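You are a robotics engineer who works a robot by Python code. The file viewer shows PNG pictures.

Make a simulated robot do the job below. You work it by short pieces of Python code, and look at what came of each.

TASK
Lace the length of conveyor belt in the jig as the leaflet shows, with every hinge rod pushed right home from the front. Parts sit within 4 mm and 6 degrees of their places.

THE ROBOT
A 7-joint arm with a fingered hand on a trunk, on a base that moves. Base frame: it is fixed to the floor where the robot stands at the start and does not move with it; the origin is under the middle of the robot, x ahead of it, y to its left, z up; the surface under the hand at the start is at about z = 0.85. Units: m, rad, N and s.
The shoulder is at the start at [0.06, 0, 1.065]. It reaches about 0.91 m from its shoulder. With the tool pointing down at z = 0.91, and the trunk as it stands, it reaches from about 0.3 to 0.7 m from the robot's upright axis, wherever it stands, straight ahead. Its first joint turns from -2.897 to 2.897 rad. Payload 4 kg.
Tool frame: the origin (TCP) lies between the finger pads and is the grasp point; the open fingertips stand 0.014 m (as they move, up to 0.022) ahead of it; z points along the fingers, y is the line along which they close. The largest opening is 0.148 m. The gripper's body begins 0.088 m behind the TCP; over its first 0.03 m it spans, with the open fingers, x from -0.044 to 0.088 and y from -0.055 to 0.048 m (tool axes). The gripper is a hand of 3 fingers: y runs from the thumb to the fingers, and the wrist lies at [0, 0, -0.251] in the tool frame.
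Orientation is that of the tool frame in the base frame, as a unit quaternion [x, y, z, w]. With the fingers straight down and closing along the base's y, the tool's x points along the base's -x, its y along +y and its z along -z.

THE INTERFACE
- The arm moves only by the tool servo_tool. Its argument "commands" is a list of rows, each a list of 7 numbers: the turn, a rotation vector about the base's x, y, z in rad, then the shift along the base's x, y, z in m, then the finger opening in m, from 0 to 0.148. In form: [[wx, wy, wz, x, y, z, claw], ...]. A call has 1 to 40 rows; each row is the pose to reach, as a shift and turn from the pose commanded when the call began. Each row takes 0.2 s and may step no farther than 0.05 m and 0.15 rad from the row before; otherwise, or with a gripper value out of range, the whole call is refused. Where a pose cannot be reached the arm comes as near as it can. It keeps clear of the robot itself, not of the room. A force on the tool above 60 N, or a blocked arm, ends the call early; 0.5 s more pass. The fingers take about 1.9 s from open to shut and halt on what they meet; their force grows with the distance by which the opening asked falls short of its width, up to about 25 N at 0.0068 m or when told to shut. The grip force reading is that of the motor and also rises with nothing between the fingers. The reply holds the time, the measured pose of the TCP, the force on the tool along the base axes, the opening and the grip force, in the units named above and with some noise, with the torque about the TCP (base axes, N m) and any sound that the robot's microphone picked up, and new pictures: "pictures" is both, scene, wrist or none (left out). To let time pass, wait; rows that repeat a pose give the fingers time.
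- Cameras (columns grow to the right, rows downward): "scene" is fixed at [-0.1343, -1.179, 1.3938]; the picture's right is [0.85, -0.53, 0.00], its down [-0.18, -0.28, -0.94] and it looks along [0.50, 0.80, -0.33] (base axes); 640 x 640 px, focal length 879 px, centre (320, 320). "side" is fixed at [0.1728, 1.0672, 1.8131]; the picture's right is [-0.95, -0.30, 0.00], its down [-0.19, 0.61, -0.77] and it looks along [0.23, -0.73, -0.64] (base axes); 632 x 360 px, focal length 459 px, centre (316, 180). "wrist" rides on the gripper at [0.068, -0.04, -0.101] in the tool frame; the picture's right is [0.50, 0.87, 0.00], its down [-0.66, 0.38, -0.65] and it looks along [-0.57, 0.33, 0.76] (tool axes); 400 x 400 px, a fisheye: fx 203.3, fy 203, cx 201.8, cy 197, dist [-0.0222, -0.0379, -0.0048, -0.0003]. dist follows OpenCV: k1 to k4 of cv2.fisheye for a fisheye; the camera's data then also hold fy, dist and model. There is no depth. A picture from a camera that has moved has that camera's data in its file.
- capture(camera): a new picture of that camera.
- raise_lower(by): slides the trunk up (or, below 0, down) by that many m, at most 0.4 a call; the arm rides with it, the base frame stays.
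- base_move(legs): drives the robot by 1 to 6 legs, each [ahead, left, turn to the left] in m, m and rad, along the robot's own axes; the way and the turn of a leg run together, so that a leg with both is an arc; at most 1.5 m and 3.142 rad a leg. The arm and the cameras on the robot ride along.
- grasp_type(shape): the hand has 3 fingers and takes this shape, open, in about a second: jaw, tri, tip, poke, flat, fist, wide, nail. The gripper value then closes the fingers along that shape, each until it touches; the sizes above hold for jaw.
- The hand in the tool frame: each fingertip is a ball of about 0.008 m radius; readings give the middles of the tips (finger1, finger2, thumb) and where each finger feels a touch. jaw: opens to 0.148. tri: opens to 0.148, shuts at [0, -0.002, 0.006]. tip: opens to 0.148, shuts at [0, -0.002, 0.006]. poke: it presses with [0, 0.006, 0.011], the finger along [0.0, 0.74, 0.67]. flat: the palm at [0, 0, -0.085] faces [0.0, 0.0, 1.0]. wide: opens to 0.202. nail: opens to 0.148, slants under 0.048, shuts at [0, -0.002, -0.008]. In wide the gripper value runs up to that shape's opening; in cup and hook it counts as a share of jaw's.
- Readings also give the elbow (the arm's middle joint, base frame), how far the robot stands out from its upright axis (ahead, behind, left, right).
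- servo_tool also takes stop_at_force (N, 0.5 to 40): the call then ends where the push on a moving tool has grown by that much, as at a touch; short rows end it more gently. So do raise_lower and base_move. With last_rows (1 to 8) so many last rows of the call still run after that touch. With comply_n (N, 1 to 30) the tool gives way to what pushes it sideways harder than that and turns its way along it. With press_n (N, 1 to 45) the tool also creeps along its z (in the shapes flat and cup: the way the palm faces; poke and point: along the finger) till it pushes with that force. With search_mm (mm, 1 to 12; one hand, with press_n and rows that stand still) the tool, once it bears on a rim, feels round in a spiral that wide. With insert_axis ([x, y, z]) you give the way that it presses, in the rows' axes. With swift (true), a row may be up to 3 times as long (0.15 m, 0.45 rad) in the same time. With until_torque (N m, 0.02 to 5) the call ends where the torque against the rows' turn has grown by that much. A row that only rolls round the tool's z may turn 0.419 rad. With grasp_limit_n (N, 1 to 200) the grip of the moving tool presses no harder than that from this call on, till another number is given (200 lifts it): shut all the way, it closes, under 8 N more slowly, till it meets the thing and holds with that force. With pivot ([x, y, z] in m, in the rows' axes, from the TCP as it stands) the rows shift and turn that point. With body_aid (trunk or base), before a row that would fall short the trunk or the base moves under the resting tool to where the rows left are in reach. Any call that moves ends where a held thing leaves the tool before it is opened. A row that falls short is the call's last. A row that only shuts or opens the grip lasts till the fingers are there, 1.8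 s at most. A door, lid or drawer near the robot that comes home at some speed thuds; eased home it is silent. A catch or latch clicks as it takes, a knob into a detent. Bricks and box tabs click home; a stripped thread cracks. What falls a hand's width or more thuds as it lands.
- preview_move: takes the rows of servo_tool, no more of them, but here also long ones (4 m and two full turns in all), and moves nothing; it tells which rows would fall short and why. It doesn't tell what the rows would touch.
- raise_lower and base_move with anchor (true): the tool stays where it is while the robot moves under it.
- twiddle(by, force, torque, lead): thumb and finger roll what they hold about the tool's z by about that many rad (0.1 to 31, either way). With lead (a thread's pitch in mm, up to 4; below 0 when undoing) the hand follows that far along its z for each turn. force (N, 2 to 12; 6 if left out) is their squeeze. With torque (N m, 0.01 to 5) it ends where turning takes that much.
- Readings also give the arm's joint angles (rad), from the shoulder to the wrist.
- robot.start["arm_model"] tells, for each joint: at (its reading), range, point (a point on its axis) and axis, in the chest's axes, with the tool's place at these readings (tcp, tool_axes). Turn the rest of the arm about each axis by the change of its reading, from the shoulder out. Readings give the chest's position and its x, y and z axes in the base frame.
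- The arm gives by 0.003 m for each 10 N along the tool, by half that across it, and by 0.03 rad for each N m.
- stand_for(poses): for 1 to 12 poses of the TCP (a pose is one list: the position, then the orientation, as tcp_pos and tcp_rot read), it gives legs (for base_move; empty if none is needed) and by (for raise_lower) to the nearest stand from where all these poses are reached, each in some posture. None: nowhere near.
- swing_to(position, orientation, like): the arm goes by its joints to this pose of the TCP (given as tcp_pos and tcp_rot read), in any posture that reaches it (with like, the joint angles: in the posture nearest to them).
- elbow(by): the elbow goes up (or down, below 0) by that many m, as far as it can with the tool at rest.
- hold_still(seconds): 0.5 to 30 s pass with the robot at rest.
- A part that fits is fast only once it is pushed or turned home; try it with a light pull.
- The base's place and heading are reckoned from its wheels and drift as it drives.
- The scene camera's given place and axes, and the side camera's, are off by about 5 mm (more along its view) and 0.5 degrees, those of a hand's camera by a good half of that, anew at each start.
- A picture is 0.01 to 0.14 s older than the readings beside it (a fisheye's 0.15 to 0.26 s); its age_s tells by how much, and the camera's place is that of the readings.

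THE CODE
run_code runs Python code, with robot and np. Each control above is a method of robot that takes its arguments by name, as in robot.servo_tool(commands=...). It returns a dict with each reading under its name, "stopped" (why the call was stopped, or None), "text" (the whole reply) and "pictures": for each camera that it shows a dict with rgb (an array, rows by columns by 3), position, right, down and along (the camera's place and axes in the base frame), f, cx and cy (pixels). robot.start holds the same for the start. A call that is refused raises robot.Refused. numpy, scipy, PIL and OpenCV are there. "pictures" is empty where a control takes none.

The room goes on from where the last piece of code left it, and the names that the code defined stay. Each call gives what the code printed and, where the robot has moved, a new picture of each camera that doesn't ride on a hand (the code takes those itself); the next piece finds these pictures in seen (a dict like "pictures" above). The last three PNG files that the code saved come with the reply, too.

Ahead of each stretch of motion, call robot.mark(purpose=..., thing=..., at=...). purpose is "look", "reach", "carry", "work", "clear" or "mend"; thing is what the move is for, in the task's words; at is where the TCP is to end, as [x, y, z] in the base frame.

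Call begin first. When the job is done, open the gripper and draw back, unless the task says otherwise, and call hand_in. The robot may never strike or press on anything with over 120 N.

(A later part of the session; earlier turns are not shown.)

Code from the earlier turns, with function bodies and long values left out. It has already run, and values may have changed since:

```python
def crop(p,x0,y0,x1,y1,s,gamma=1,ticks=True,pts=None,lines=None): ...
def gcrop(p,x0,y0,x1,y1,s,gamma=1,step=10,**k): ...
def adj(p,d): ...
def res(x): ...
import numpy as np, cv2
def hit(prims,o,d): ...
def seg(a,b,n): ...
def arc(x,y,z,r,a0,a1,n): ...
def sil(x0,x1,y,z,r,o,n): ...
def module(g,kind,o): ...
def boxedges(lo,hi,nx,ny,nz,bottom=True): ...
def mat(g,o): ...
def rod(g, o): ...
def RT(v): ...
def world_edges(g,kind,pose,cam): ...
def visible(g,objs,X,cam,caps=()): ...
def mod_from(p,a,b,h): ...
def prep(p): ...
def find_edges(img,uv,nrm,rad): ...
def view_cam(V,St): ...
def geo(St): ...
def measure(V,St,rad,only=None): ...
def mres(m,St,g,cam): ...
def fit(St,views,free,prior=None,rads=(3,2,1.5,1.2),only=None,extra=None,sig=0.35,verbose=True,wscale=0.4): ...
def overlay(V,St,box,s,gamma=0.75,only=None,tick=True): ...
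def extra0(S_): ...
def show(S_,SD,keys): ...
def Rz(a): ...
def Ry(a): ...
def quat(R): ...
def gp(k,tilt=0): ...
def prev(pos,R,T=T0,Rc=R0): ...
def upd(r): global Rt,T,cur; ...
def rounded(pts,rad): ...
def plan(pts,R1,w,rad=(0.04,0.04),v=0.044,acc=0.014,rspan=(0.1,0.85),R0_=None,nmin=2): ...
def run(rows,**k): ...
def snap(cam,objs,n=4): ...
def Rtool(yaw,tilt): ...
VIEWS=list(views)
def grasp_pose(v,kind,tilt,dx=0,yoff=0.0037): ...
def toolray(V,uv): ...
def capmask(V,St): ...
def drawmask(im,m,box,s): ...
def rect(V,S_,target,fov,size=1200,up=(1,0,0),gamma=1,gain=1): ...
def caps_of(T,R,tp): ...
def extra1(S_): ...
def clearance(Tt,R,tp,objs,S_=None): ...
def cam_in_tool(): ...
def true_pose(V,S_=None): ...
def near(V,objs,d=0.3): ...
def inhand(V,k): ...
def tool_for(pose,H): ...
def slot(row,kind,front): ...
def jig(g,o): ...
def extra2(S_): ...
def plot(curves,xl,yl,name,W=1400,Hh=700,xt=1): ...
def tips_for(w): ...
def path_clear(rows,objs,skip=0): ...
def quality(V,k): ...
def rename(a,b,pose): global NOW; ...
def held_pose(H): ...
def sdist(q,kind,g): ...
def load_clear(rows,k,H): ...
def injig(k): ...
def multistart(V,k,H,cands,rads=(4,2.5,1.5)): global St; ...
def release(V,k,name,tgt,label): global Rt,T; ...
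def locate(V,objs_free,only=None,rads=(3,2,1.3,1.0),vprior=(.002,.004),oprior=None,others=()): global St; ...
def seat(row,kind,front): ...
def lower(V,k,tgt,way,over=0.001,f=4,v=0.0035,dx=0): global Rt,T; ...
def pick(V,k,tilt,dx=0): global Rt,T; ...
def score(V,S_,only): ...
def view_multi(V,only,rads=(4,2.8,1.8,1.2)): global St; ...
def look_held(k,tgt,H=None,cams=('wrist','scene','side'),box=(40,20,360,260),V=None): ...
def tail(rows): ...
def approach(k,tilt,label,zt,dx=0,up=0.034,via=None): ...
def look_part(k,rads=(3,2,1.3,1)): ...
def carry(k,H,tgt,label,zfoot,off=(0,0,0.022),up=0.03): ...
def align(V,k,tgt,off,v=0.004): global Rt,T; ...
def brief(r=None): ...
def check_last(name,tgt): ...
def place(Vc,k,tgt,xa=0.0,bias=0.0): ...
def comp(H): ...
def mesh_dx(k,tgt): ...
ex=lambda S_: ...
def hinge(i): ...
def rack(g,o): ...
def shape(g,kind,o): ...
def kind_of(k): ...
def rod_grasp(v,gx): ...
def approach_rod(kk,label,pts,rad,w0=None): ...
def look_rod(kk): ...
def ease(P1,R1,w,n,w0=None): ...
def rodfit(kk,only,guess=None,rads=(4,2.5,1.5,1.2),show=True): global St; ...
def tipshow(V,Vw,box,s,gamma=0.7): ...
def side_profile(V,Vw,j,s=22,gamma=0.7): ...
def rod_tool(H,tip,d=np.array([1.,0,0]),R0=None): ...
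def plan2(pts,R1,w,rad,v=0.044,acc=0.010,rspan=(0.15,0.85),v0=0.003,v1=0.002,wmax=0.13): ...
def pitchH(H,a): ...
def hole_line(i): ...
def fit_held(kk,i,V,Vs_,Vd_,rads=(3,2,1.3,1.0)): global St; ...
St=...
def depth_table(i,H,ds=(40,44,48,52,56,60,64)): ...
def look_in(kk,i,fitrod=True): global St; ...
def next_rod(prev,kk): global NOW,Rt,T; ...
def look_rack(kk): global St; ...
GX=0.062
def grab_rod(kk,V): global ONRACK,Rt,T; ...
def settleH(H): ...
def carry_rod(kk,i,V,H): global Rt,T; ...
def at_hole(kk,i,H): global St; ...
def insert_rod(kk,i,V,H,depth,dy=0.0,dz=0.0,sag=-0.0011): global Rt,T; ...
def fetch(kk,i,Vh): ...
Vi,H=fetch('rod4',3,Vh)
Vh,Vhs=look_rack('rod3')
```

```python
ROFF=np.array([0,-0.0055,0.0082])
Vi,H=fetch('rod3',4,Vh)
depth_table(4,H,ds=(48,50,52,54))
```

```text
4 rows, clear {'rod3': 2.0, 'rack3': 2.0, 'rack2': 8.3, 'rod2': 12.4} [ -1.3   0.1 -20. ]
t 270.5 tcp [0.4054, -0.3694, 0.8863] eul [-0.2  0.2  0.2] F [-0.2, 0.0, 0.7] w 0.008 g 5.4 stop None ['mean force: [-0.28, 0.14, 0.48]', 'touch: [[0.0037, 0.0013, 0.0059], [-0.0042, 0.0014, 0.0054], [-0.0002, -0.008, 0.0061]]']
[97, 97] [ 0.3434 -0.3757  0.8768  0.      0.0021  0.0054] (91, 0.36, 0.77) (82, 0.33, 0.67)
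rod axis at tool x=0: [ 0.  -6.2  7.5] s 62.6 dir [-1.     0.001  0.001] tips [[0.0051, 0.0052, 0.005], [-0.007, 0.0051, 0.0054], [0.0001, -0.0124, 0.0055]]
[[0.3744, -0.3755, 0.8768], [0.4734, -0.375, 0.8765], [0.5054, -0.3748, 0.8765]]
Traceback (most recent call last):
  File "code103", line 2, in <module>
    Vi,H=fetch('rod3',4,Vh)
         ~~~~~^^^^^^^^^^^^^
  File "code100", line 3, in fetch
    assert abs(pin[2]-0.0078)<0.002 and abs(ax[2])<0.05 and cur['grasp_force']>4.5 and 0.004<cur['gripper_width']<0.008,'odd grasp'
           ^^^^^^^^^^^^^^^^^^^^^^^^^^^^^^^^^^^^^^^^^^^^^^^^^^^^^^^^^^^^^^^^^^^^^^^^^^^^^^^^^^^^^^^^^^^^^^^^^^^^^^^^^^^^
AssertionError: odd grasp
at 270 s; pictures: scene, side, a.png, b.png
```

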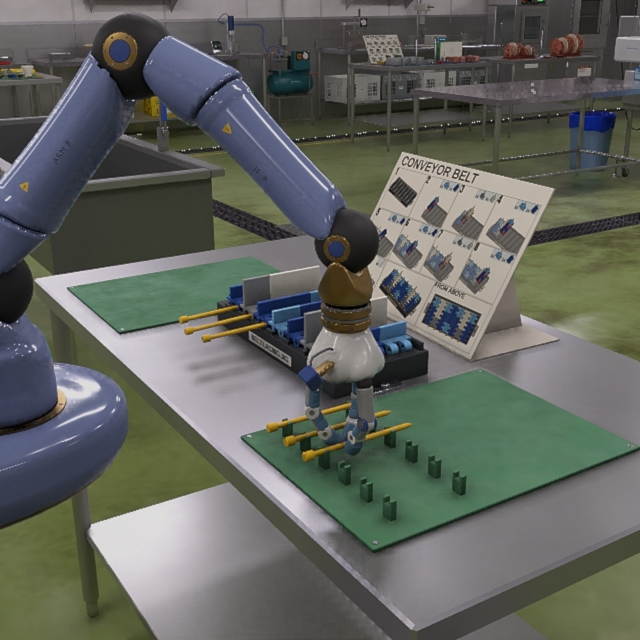

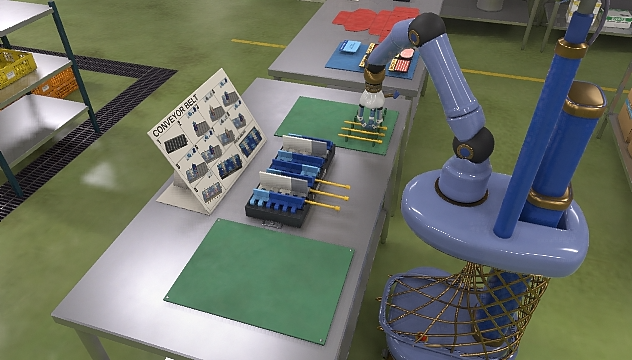

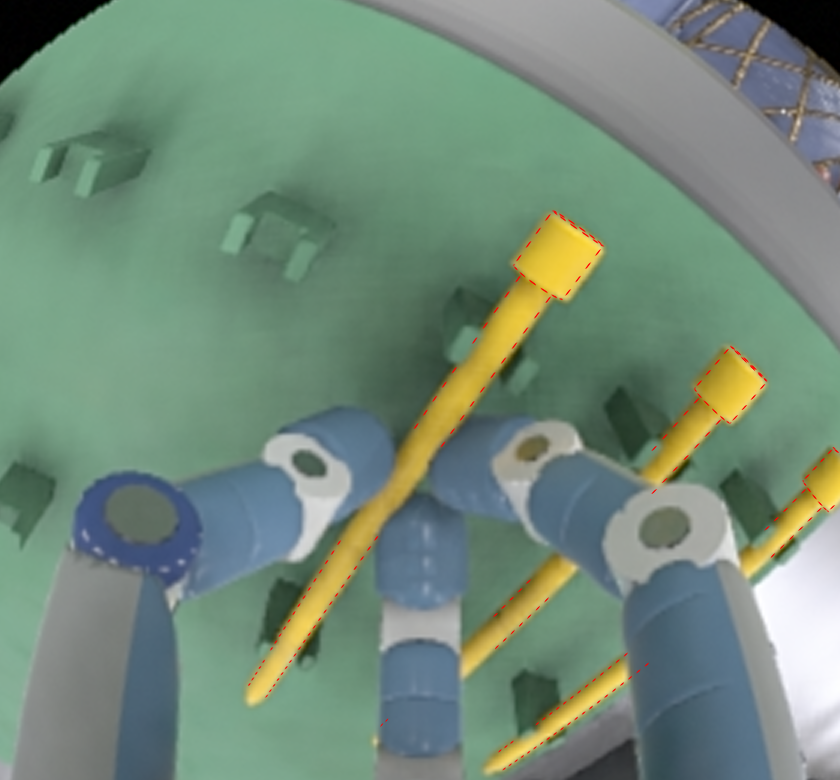

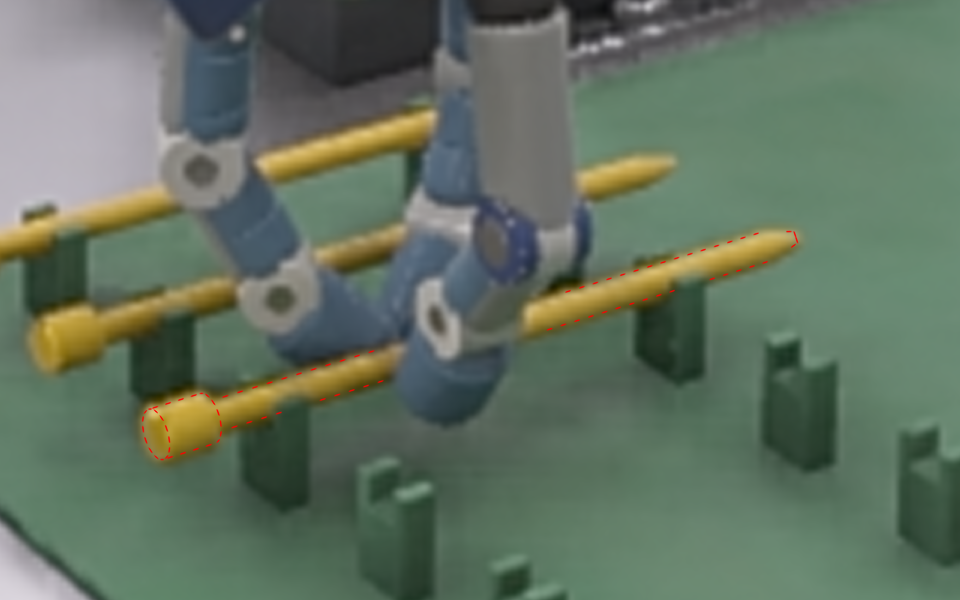

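```python
Vg=[v_ for v_ in VIEWS if v_['cam']=='wrist'][-1]; H=pitchH(inhand(Vg,'rod3'),0.008)
carry_rod('rod3',4,Vg,H); Vi,H=at_hole('rod3',4,H)
depth_table(4,H,ds=(48,50,52,54))
def fetch(kk,i,Vh):
    Vg,Vgs,H=grab_rod(kk,Vh); ax=H[1][:,0]; pin=H[0]+ax*(-H[0][0]/ax[0])
    assert abs(pin[2]-0.0078)<0.002 and abs(ax[2])<0.05 and cur['grasp_force']>4.5 and 0.004<cur['gripper_width']<0.0095,'odd grasp'
    H=pitchH(H,0.006); carry_rod(kk,i,Vg,H); return at_hole(kk,i,H)
```

```text
17 rows; fingers {} load {'jig': np.float64(10.7), 'rack3': np.float64(6.6)}
t 274.0 tcp [0.3895, -0.0334, 0.906] eul [ 0.  -0.6 -0.2] F [0.0, -0.1, 0.3] w 0.0072 g 5.9 stop None ['mean force: [0.17, -0.01, -0.28]', 'touch: [[0.0027, 0.0012, 0.0064], -, [-0.0004, -0.0086, 0.0069]]']
view [1006, 1005, 1004, 1004] [ 0.5  0.8 -0.2  0.3 -1.8 -1.7]
true [ 0.3893 -0.0329  0.9053]
q (89, 0.26, 0.81) (97, 0.24, 0.82) (69, 0.35, 0.9) | tip-hole [-11.7  -1.5   3.4] dir [ 0.9991 -0.0257  0.0331] | pinch [ 0.  -5.8  8.9] s 61.9 [-1.    -0.018 -0.021]
{'LB_4': [-0.2, -0.4], 'DB_5': [0.2, 0.2], 'DB_4': [-0.2, -0.1], 'LB_5': [0.5, -0.0]}
48 [ 0.449  -0.0339  0.9052] shut {'LB_4': 10.3} open {'LB_4': 4.6, 'jig': 13.9}
50 [ 0.451  -0.0339  0.9052] shut {'LB_4': 8.5} open {'LB_4': 2.7, 'jig': 12.7}
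52 [ 0.453  -0.0339  0.9052] shut {'LB_4': 6.7} open {'LB_4': 0.8, 'jig': 11.6}
54 [ 0.455  -0.0339  0.9052] shut {'LB_4': 5.0, 'jig': 14.2} open {'LB_4': -1.0, 'jig': 10.4}
at 274 s; pictures: scene, side, a.png, b.png
```

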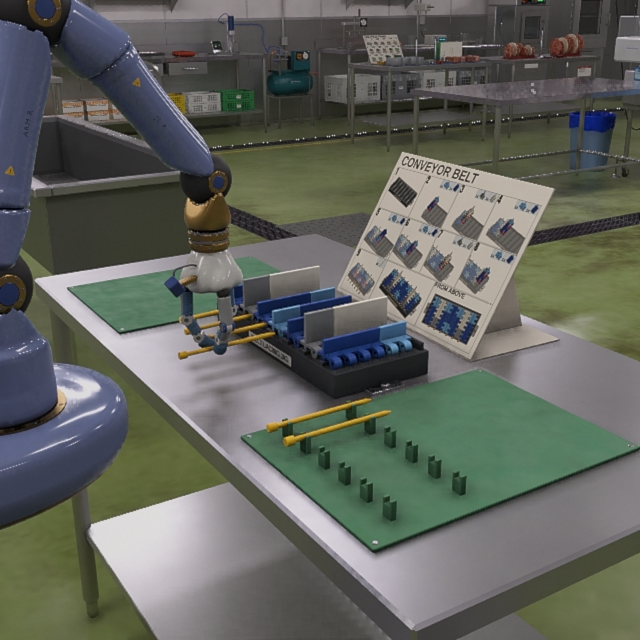

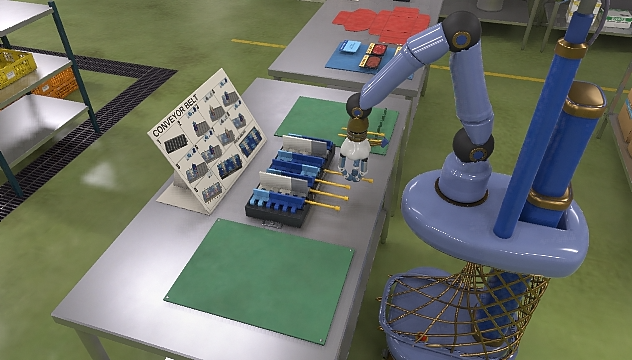

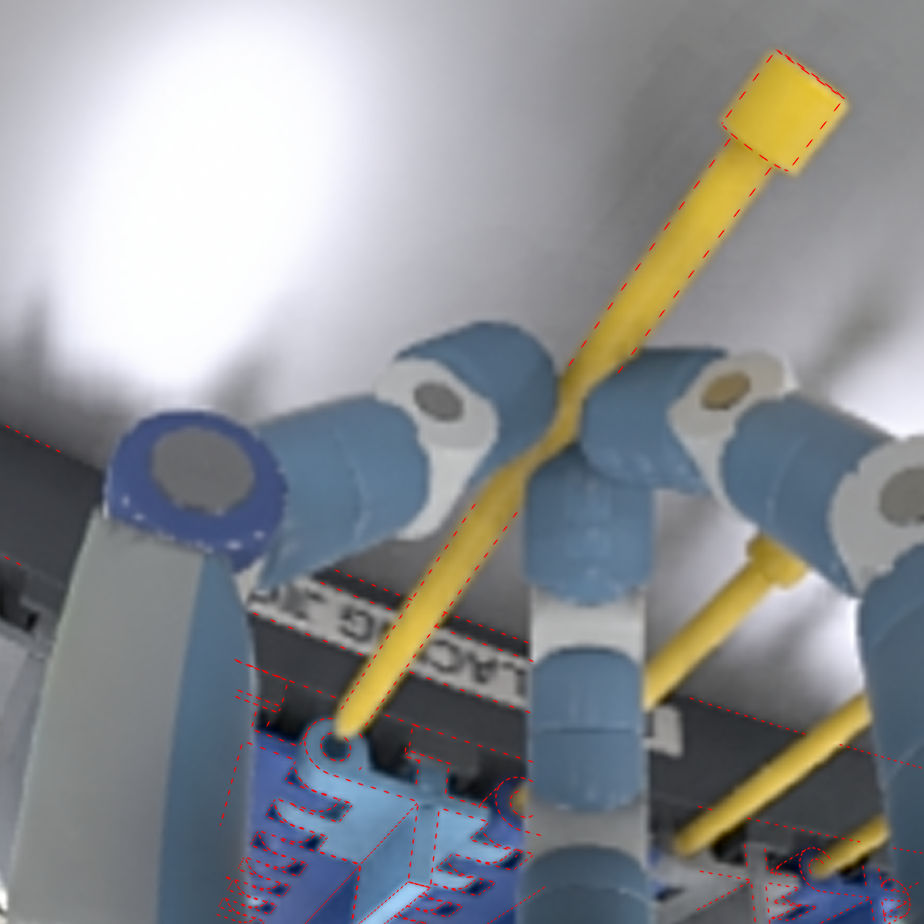

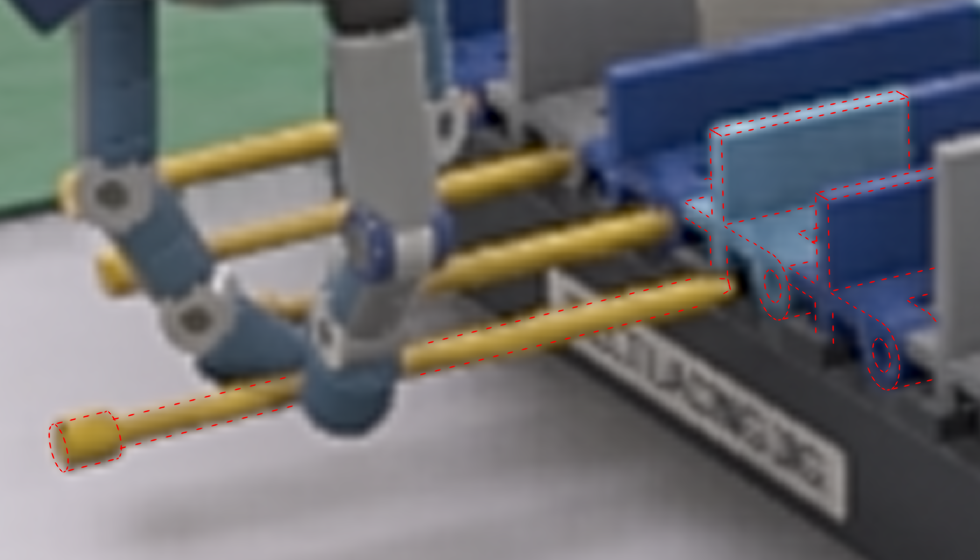

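```python
insert_rod('rod3',4,Vi,H,0.049,dy=-0.0001,dz=0.0003,sag=0)
Vj,Vjs,Vjd,Hj=look_in('rod3',4)
```

```text
turn [0.     0.0331 0.0257] shift [ 7.7 -1.1  0.3] end [ 0.45   -0.034   0.9055]
t 277.0 tcp [0.4505, -0.0344, 0.9046] eul [0. 1. 1.] F [0.7, 0.2, 0.7] w 0.007 g 6.2 stop None ['touch: [[0.0021, 0.0026, 0.0062], [-0.0044, 0.0019, 0.0057], [-0.0004, -0.0077, 0.007]]']
view [948, 948, 948, 947] [-1.5  1.1 -0.4  1.4 -2.4 -0.9]
true [ 0.4484 -0.0341  0.904 ]
q (60, 0.3, 0.68) (60, 0.29, 0.77) (43, 0.58, 0.53) | tip-hole [47.4 -0.3  1.4] dir [ 0.9996 -0.0024  0.0299] | pinch [ 0.  -5.7  9.3] s 61.8 [-0.999 -0.019 -0.044]
at 277 s; pictures: scene, side, a.png, b.png
```

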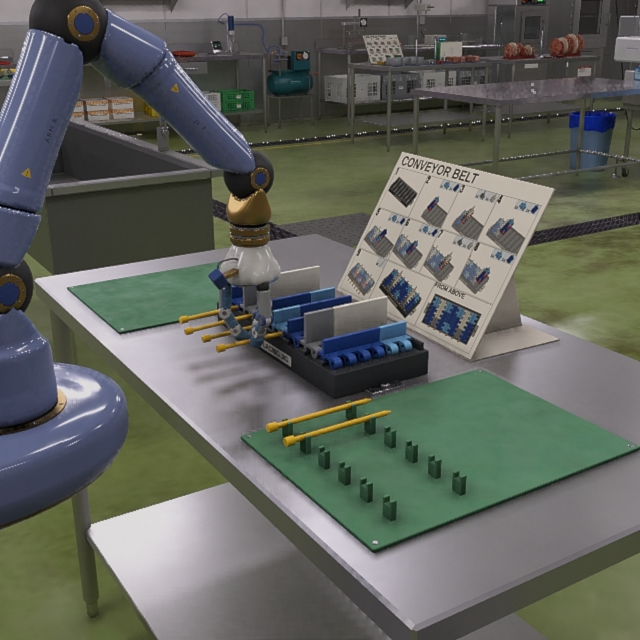

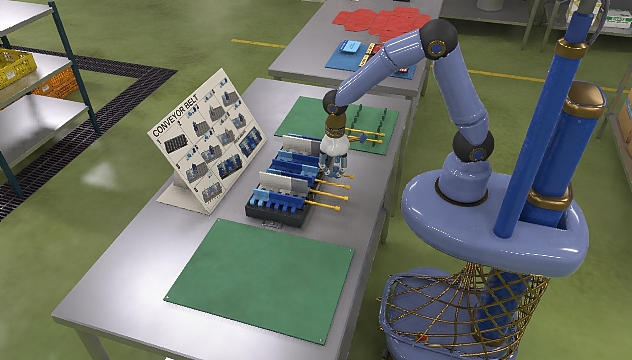

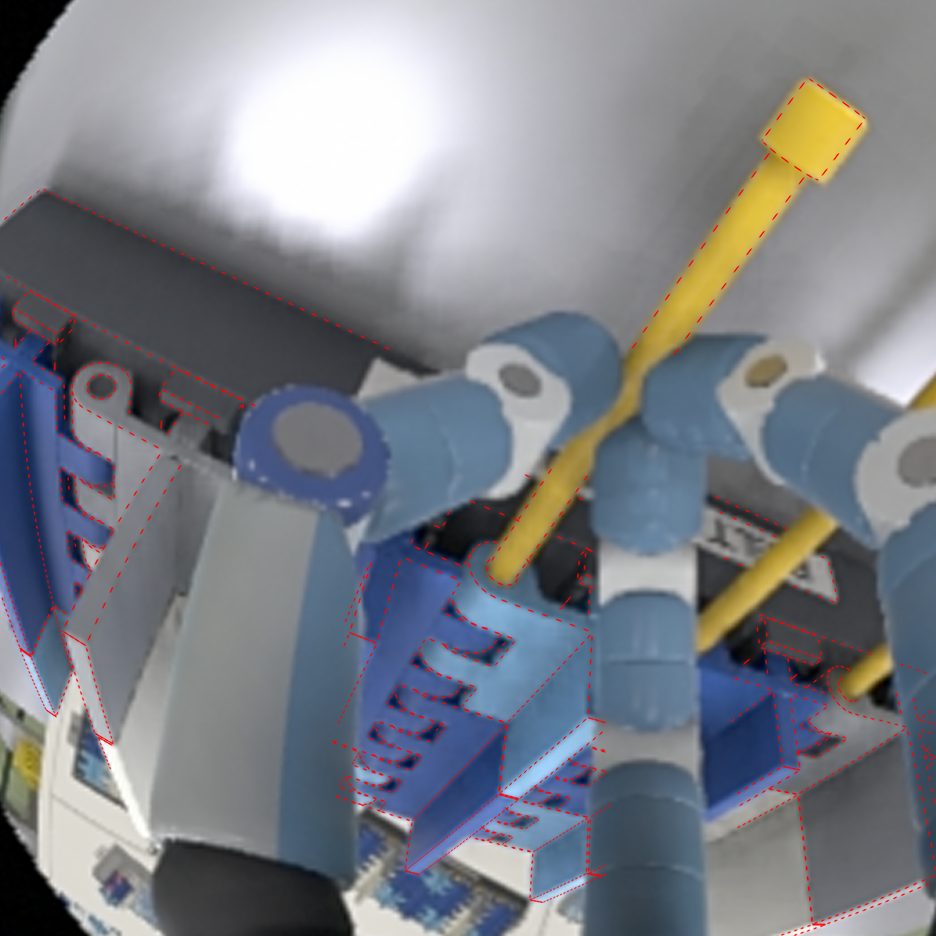

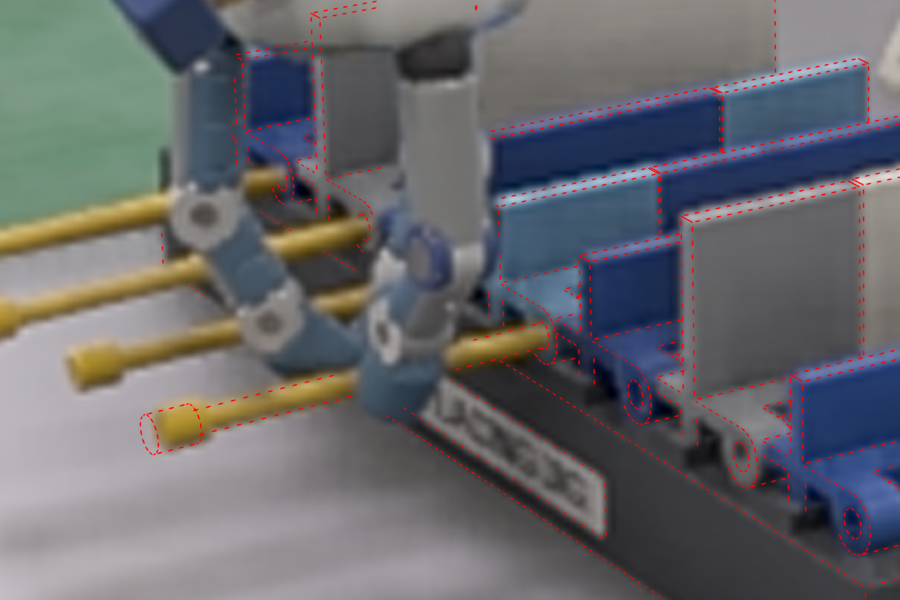

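```python
next_rod('rod3','rod2')
Vh,Vhs=look_rack('rod2')
```

```text
16 rows; clear {'LB_4': 3.4, 'jig': 12.5, 'rod2': 12.6, 'rack2': 13.1} own rod {}
t 278.0 tcp [0.4503, -0.0344, 0.9045] eul [0.1 0.9 0.9] F [-0.3, 0.4, -0.1] w 0.0206 g 0.0 stop None ['mean force: [-0.19, -0.1, -0.1]']
t 281.1 tcp [0.4051, -0.3255, 0.905] eul [0.2 0.3 0.3] F [0.4, 0.6, 0.9] w 0.0249 g 0.1 stop None ['mean force: [0.08, -0.48, -0.51]']
 view [ 0.4  1.1  0.4  0.4  0.4 -0.6]
moved [0.  0.1 0. ] quality (101, 0.23, 0.87) read-true [ 0.3 -0.9  1.2]
at 281 s; pictures: scene, side, a.png, b.png
```

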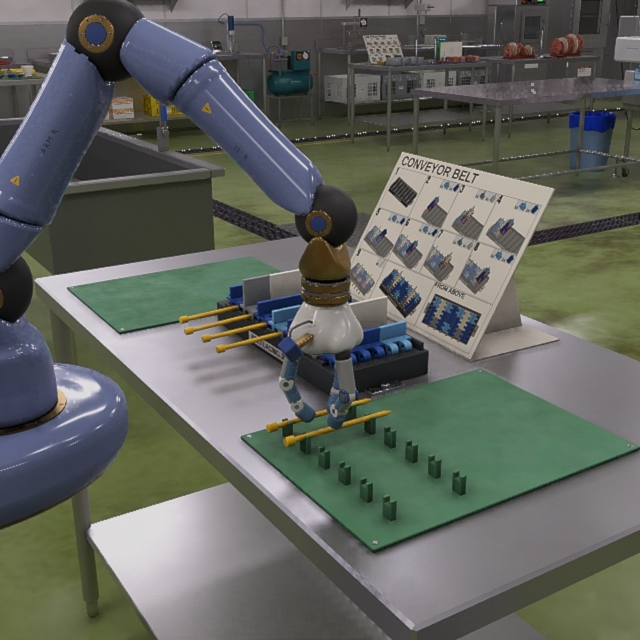

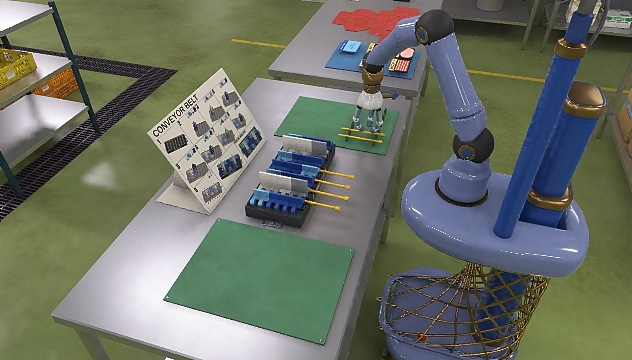

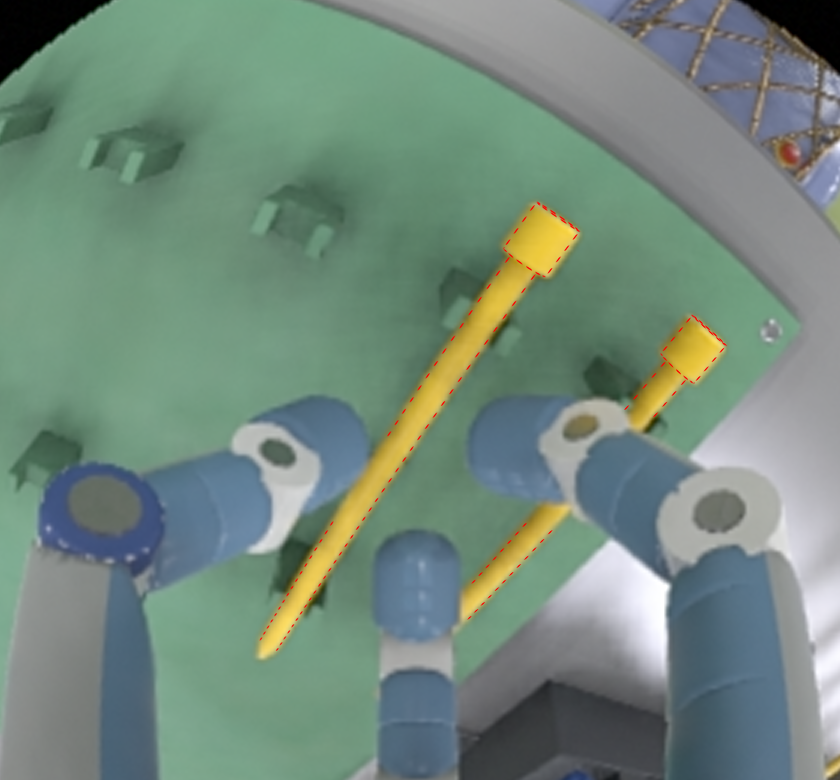

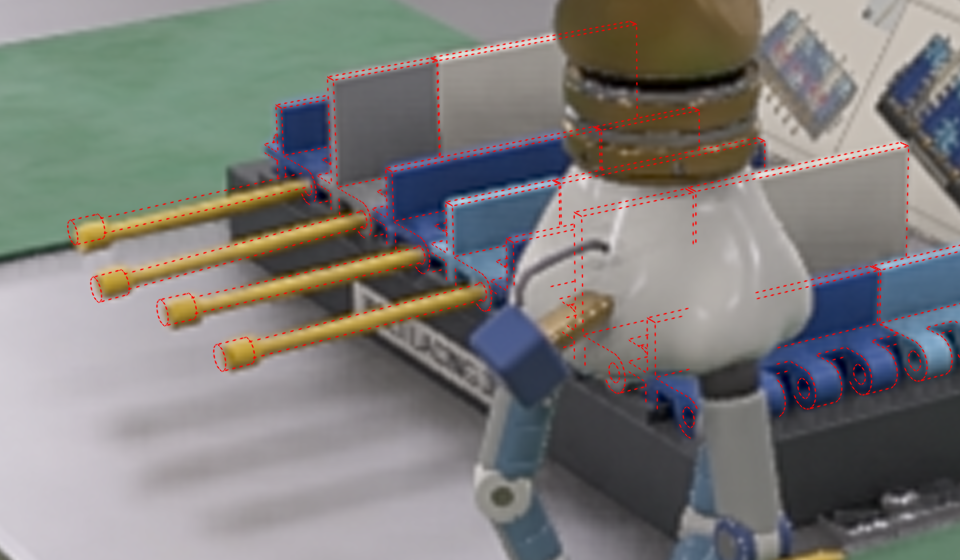

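```python
Vi,H=fetch('rod2',5,Vh)
depth_table(5,H,ds=(48,50,52,54))
```

```text
4 rows, clear {'rod2': 2.0, 'rack2': 2.1, 'rack1': 8.1, 'rod1': 12.2} [  0.5   0.6 -19.4]
t 283.7 tcp [0.4049, -0.3239, 0.8844] eul [-0.1 -0.1 -0.2] F [-0.2, 1.2, 0.4] w 0.0066 g 5.7 stop None ['mean force: [0.11, 1.0, 0.54]', 'touch: [[0.0031, 0.0022, 0.0066], [-0.0041, 0.001, 0.0049], [-0.0005, -0.0081, 0.0084]]']
[97, 97] [ 0.3433 -0.3308  0.8768  0.      0.0034  0.0038] (91, 0.37, 0.79) (82, 0.35, 0.67)
rod axis at tool x=0: [ 0.  -6.7  8.7] s 62.9 dir [-1.     0.006  0.007] tips [[0.0064, 0.0051, 0.0052], [-0.0062, 0.005, 0.0065], [-0.0005, -0.0138, 0.006]]
[[0.3743, -0.3307, 0.8767], [0.4733, -0.3303, 0.8763], [0.5053, -0.3302, 0.8762]]
15 rows; fingers {} load {'jig': np.float64(10.7), 'rack2': np.float64(6.3)}
t 286.9 tcp [0.388, -0.0842, 0.9059] eul [ 0.  -0.5 -0.2] F [0.5, 0.1, -0.5] w 0.0066 g 6.2 stop None ['mean force: [0.13, -0.28, -0.23]', 'touch: [-, -, [0.0003, -0.008, 0.0068]]']
view [837, 837, 836, 836] [-0.6  0.5 -1.3  0.7  0.8 -0.9]
true [ 0.3889 -0.0835  0.9055]
q (89, 0.36, 0.8) (92, 0.26, 0.83) (68, 0.32, 0.79) | tip-hole [-12.9  -1.5   0.9] dir [ 0.9997 -0.0208  0.0119] | pinch [ 0.  -6.4  9.6] s 62.8 [-1.    -0.015 -0.002]
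{'DB_5': [0.3, 0.2], 'GR_6': [-0.2, -0.4], 'LB_5': [0.4, -0.1], 'WH_6': [0.5, 0.5]}
48 [ 0.4498 -0.084   0.9058] shut {'DB_5': 9.3} open {'DB_5': 3.9, 'jig': 14.4}
50 [ 0.4518 -0.084   0.9058] shut {'DB_5': 7.6} open {'DB_5': 2.1, 'jig': 13.3}
52 [ 0.4538 -0.084   0.9058] shut {'DB_5': 5.9} open {'DB_5': 0.4, 'jig': 12.1}
54 [ 0.4558 -0.084   0.9058] shut {'DB_5': 4.2, 'jig': 14.4} open {'DB_5': -1.3, 'jig': 10.7}
at 287 s; pictures: scene, side, a.png, b.png
```

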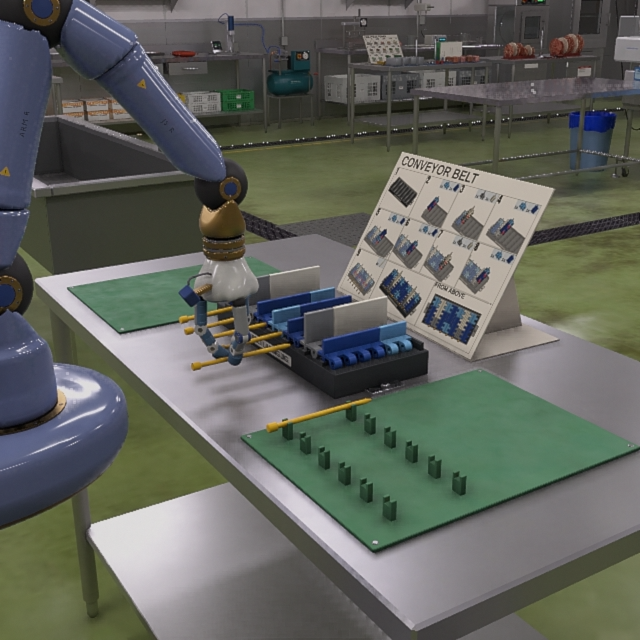

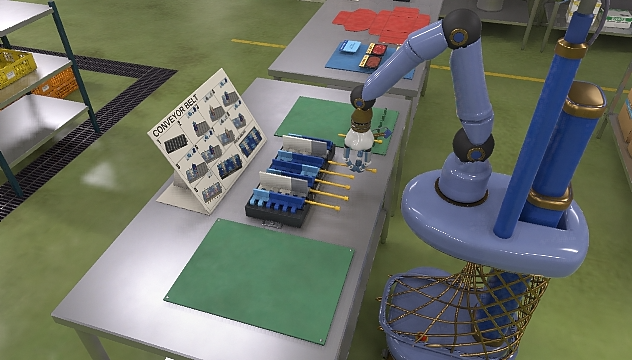

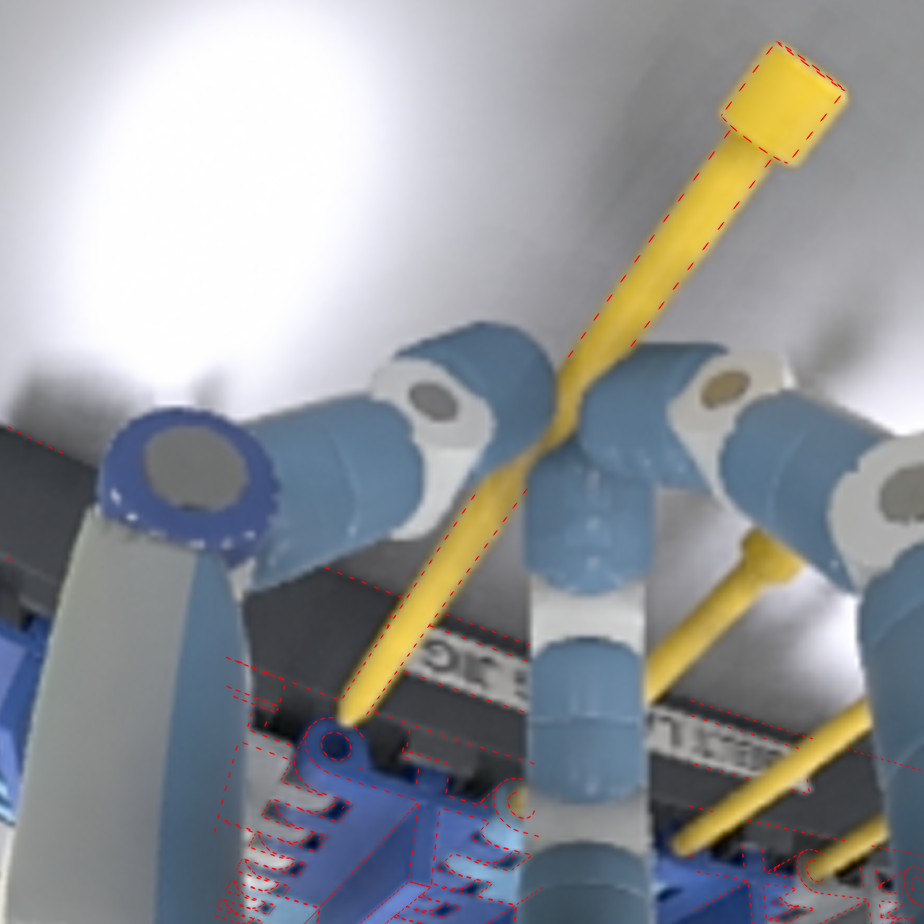

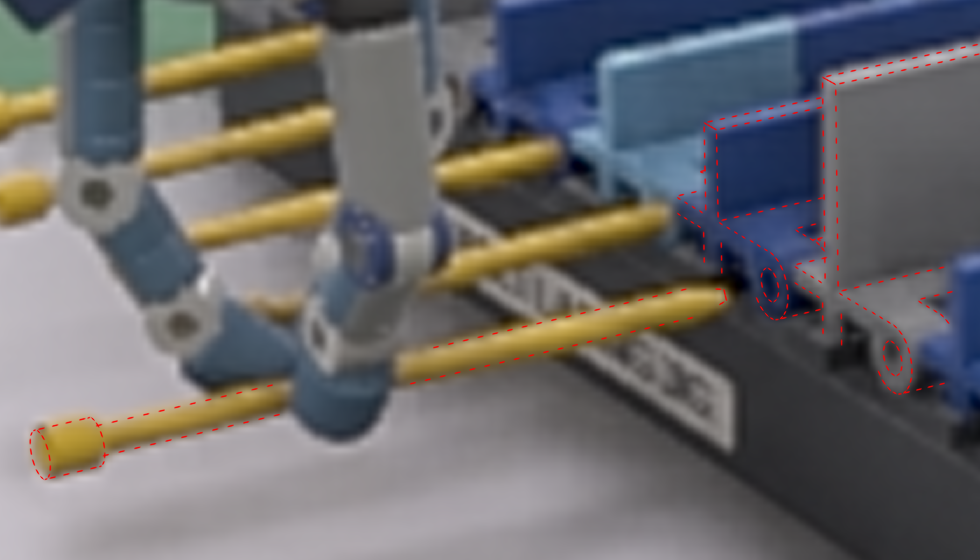

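```python
insert_rod('rod2',5,Vi,H,0.049,dy=0.0001,dz=0.0003,sag=0)
Vj,Vjs,Vjd,Hj=look_in('rod2',5)
```

```text
turn [0.     0.0119 0.0208] shift [ 8.9 -0.5  0.6] end [ 0.4508 -0.084   0.9062]
t 289.9 tcp [0.4509, -0.0847, 0.9052] eul [-0.1  0.1  0.5] F [0.6, -0.3, -0.1] w 0.0066 g 6.1 stop None ['touch: [-, -, [0.0001, -0.0077, 0.0072]]']
view [845, 845, 843, 842, 693] [-1.1 -0.3 -0.6  1.8 -2.7 -1.8]
true [ 0.45   -0.0851  0.9053]
q (64, 0.38, 0.7) (68, 0.44, 0.62) (41, 0.57, 0.54) | tip-hole [48.1 -1.5  6.3] dir [ 0.9988 -0.0001  0.0495] | pinch [ 0.  -6.9  7.7] s 62.8 [-0.999 -0.01  -0.046]
at 290 s; pictures: scene, side, a.png, b.png
```

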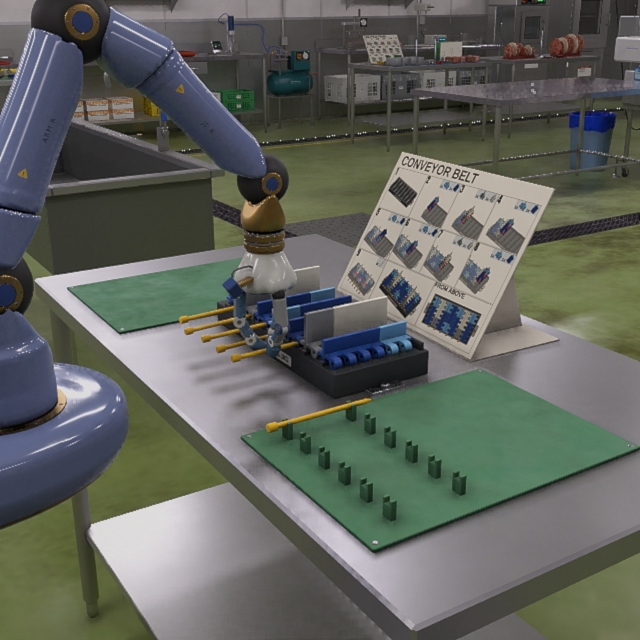

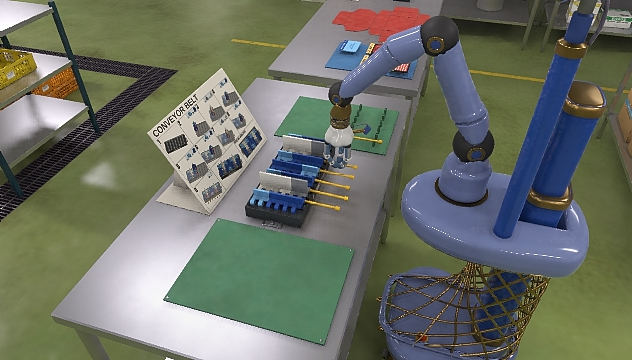

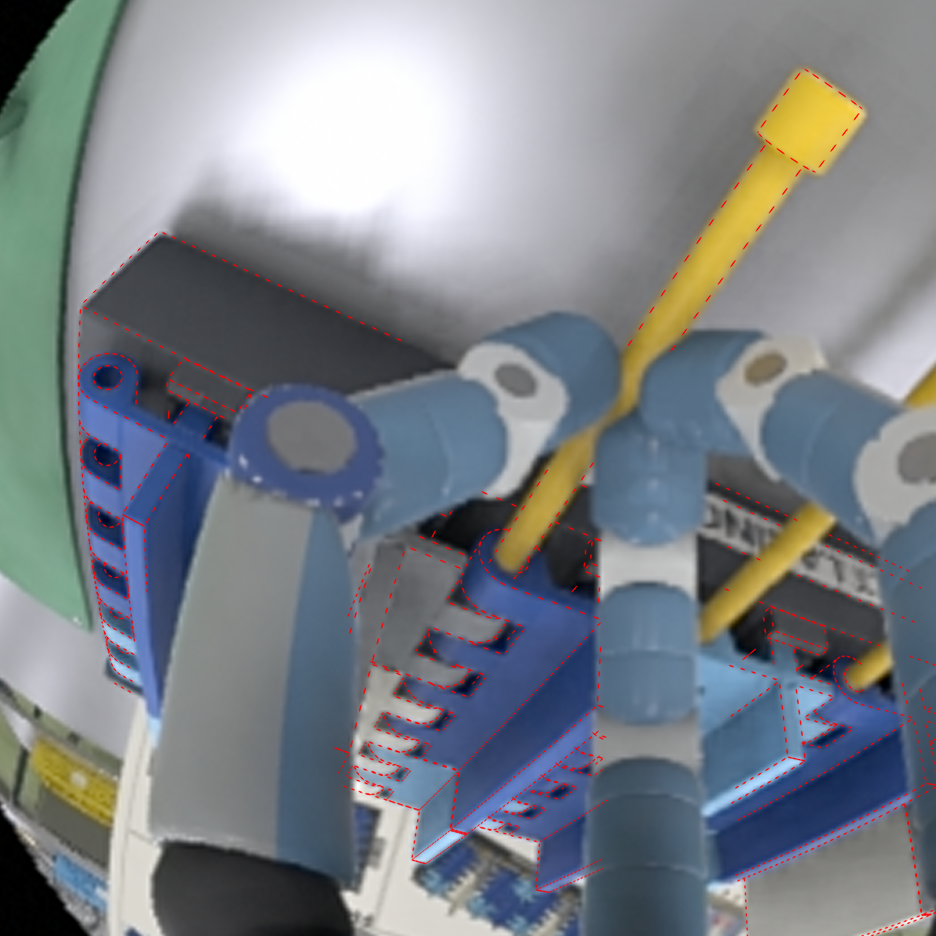

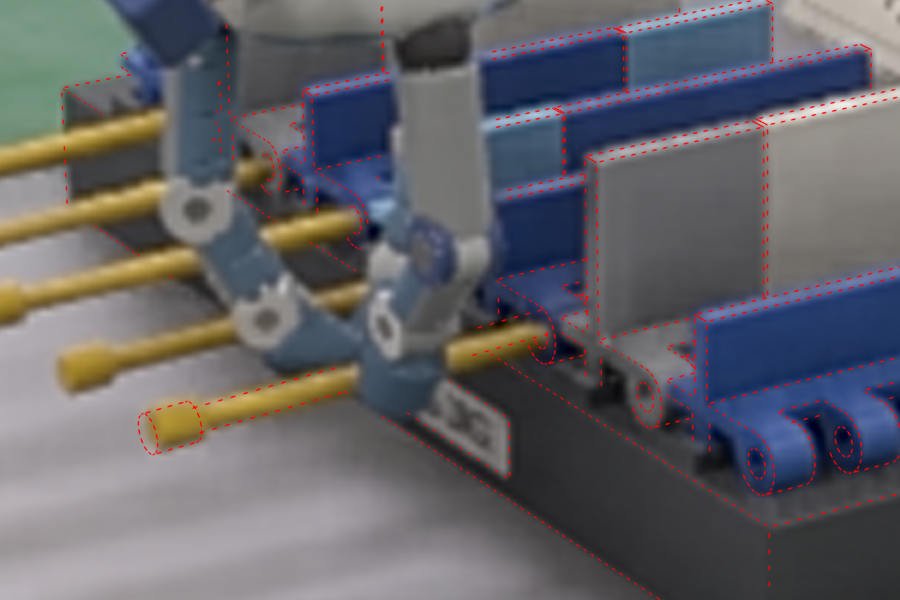

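```python
next_rod('rod2','rod1')
Vh,Vhs=look_rack('rod1')
```

```text
14 rows; clear {'DB_5': 2.8, 'jig': 13.0, 'rod1': 12.6, 'rack1': 13.1} own rod {}
t 290.9 tcp [0.4508, -0.0847, 0.9054] eul [-0.1  0.   0.5] F [0.7, 0.3, -0.3] w 0.0221 g 0.1 stop None ['mean force: [0.19, 0.22, 0.0]']
t 293.6 tcp [0.4068, -0.2799, 0.9051] eul [0.2 0.1 0.1] F [-0.6, -0.3, 0.4] w 0.0258 g 0.0 stop None ['mean force: [-0.05, 0.21, -0.13]']
 view [ 2.1 -0.7 -0.7 -0.3 -0.1  0.2]
moved [-0.4 -0.8 -0.1] quality (94, 0.17, 0.85) read-true [0.4 1.5 0.1]
at 294 s; pictures: scene, side, a.png, b.png
```

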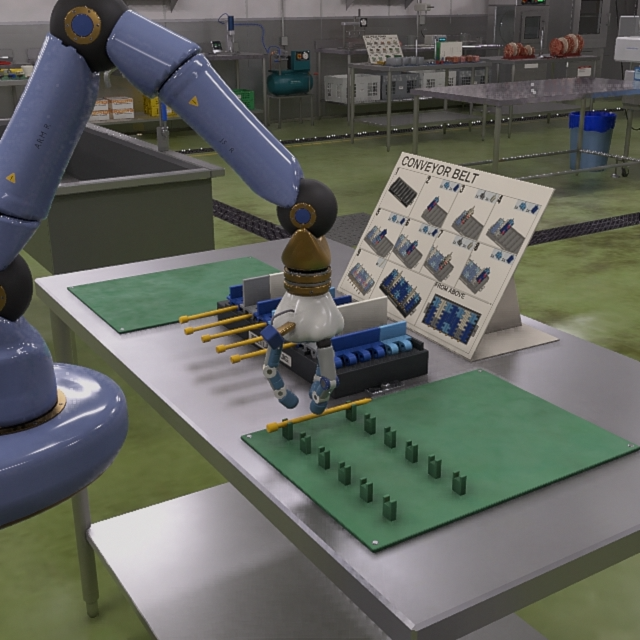

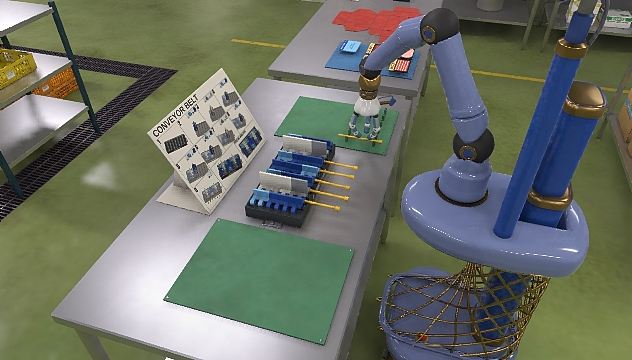

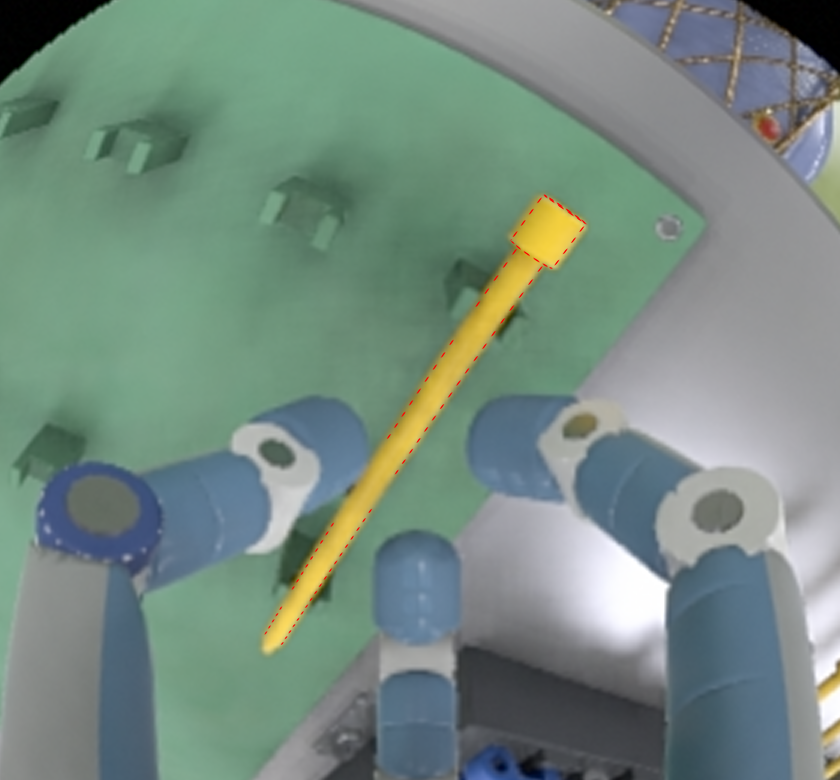

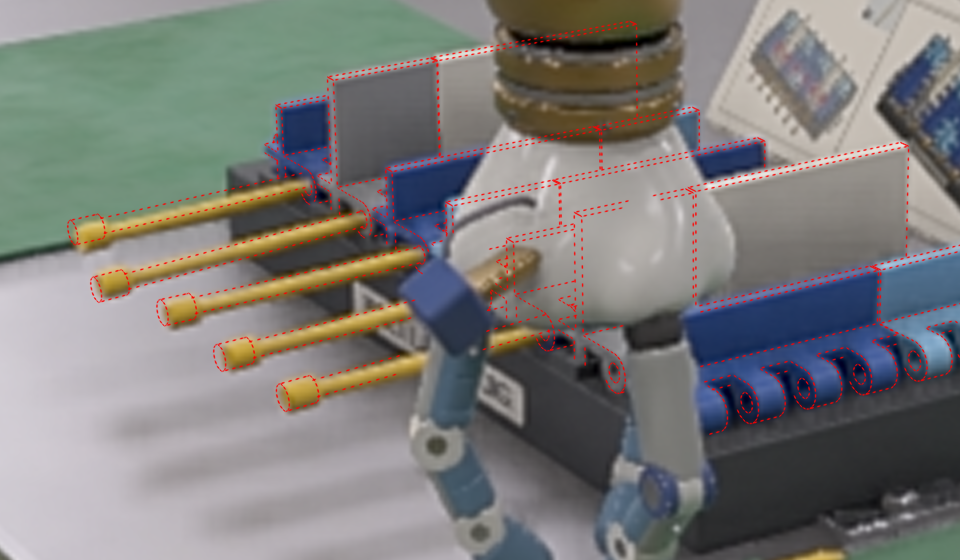

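```python
print(true_pose(Vh)[0].round(4),St['rod1'].round(4))
keep=St[Vh['id']].copy()
for on in(['rod1','rack1','rack2','rack3'],['rod1','rack1','rack2','rack3','jig','DB_7']):
    locate(Vh,{},only=on,rads=(2.5,1.5,1.2),vprior=(.0012,.003)); Tt_,R_t=true_pose(Vh); print(Tt_.round(4),quality(Vh,'rod1'),((St['rod1'][:3]+[GX,0,0]-Tt_)@R_t*1000).round(1))
St[Vh['id']]=keep; Tt_,R_t=true_pose(Vh); print(((St['rod1'][:3]+[GX,0,0]-Tt_)@R_t*1000).round(1))
```

```text
[ 0.4064 -0.2814  0.905 ] [ 0.3428 -0.2857  0.8762  0.      0.      0.001 ]
[ 0.4064 -0.2814  0.905 ] (94, 0.17, 0.85) [ 1.6 -4.4 28.7]
[ 0.4063 -0.2818  0.9061] (94, 0.27, 0.82) [ 1.6 -4.1 29.9]
[ 1.6 -4.4 28.8]
at 294 s; pictures: none, as the robot has not moved
```

```python
ROFF=np.array([0,-0.0055,0.0078])
Vi,H=fetch('rod1',6,Vh)
depth_table(6,H,ds=(38,40,42,44))
```

```text
4 rows, clear {'rod1': 2.0, 'rack1': 1.1} [ -1.6   1.3 -21. ]
t 296.2 tcp [0.4052, -0.2787, 0.8859] eul [-0.1 -0.3  0.2] F [0.7, 0.4, -0.1] w 0.0062 g 4.6 stop None ['mean force: [0.09, 0.41, 0.48]', 'touch: [[0.0046, -0.0003, 0.0071], [-0.0063, -0.0013, 0.0069], [-0.001, -0.009, 0.0084]]']
[96, 90] [ 0.3439 -0.2856  0.8757  0.     -0.0036  0.0006] (73, 0.28, 0.74) (82, 0.27, 0.89)
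rod axis at tool x=0: [ 0.  -7.3  7.8] s 62.6 dir [-1.     0.     0.004] tips [[0.0084, 0.0045, 0.006], [-0.0069, 0.0051, 0.0067], [-0.0006, -0.0159, 0.006]]
[[0.3749, -0.2856, 0.8758], [0.4739, -0.2855, 0.8761], [0.5059, -0.2855, 0.8763]]
12 rows; fingers {} load {'jig': np.float64(10.7), 'rack1': np.float64(7.0)}
t 298.8 tcp [0.3875, -0.1344, 0.9058] eul [-0.1 -0.3  0.2] F [-0.6, -0.1, 0.6] w 0.005 g 6.0 stop None ['mean force: [0.25, 0.01, 0.19]', 'touch: [-, -, [-0.0002, -0.0089, 0.008]]']
view [763, 763, 763, 763] [ 1.6  0.3 -0.6  0.1  0.3  0.6]
true [ 0.3881 -0.1338  0.9044]
q (93, 0.38, 0.8) (92, 0.19, 0.86) (70, 0.31, 0.84) | tip-hole [-11.7  -0.8   0.8] dir [ 0.9997 -0.0123  0.0198] | pinch [ 0.  -7.   9.4] s 60.7 [-1.    -0.016 -0.013]
{'GR_6': [-0.2, -0.2], 'DB_7': [-0.7, -0.5], 'WH_6': [0.4, 0.4], 'LB_7': [-0.7, -0.3]}
38 [ 0.4378 -0.1343  0.9056] shut {'GR_6': 12.3} open {'GR_6': 8.0}
40 [ 0.4398 -0.1343  0.9056] shut {'GR_6': 10.3} open {'GR_6': 6.2}
42 [ 0.4418 -0.1343  0.9056] shut {'GR_6': 8.4} open {'GR_6': 4.3}
44 [ 0.4438 -0.1343  0.9056] shut {'GR_6': 6.4} open {'GR_6': 2.5}
at 299 s; pictures: scene, side, a.png, b.png
```

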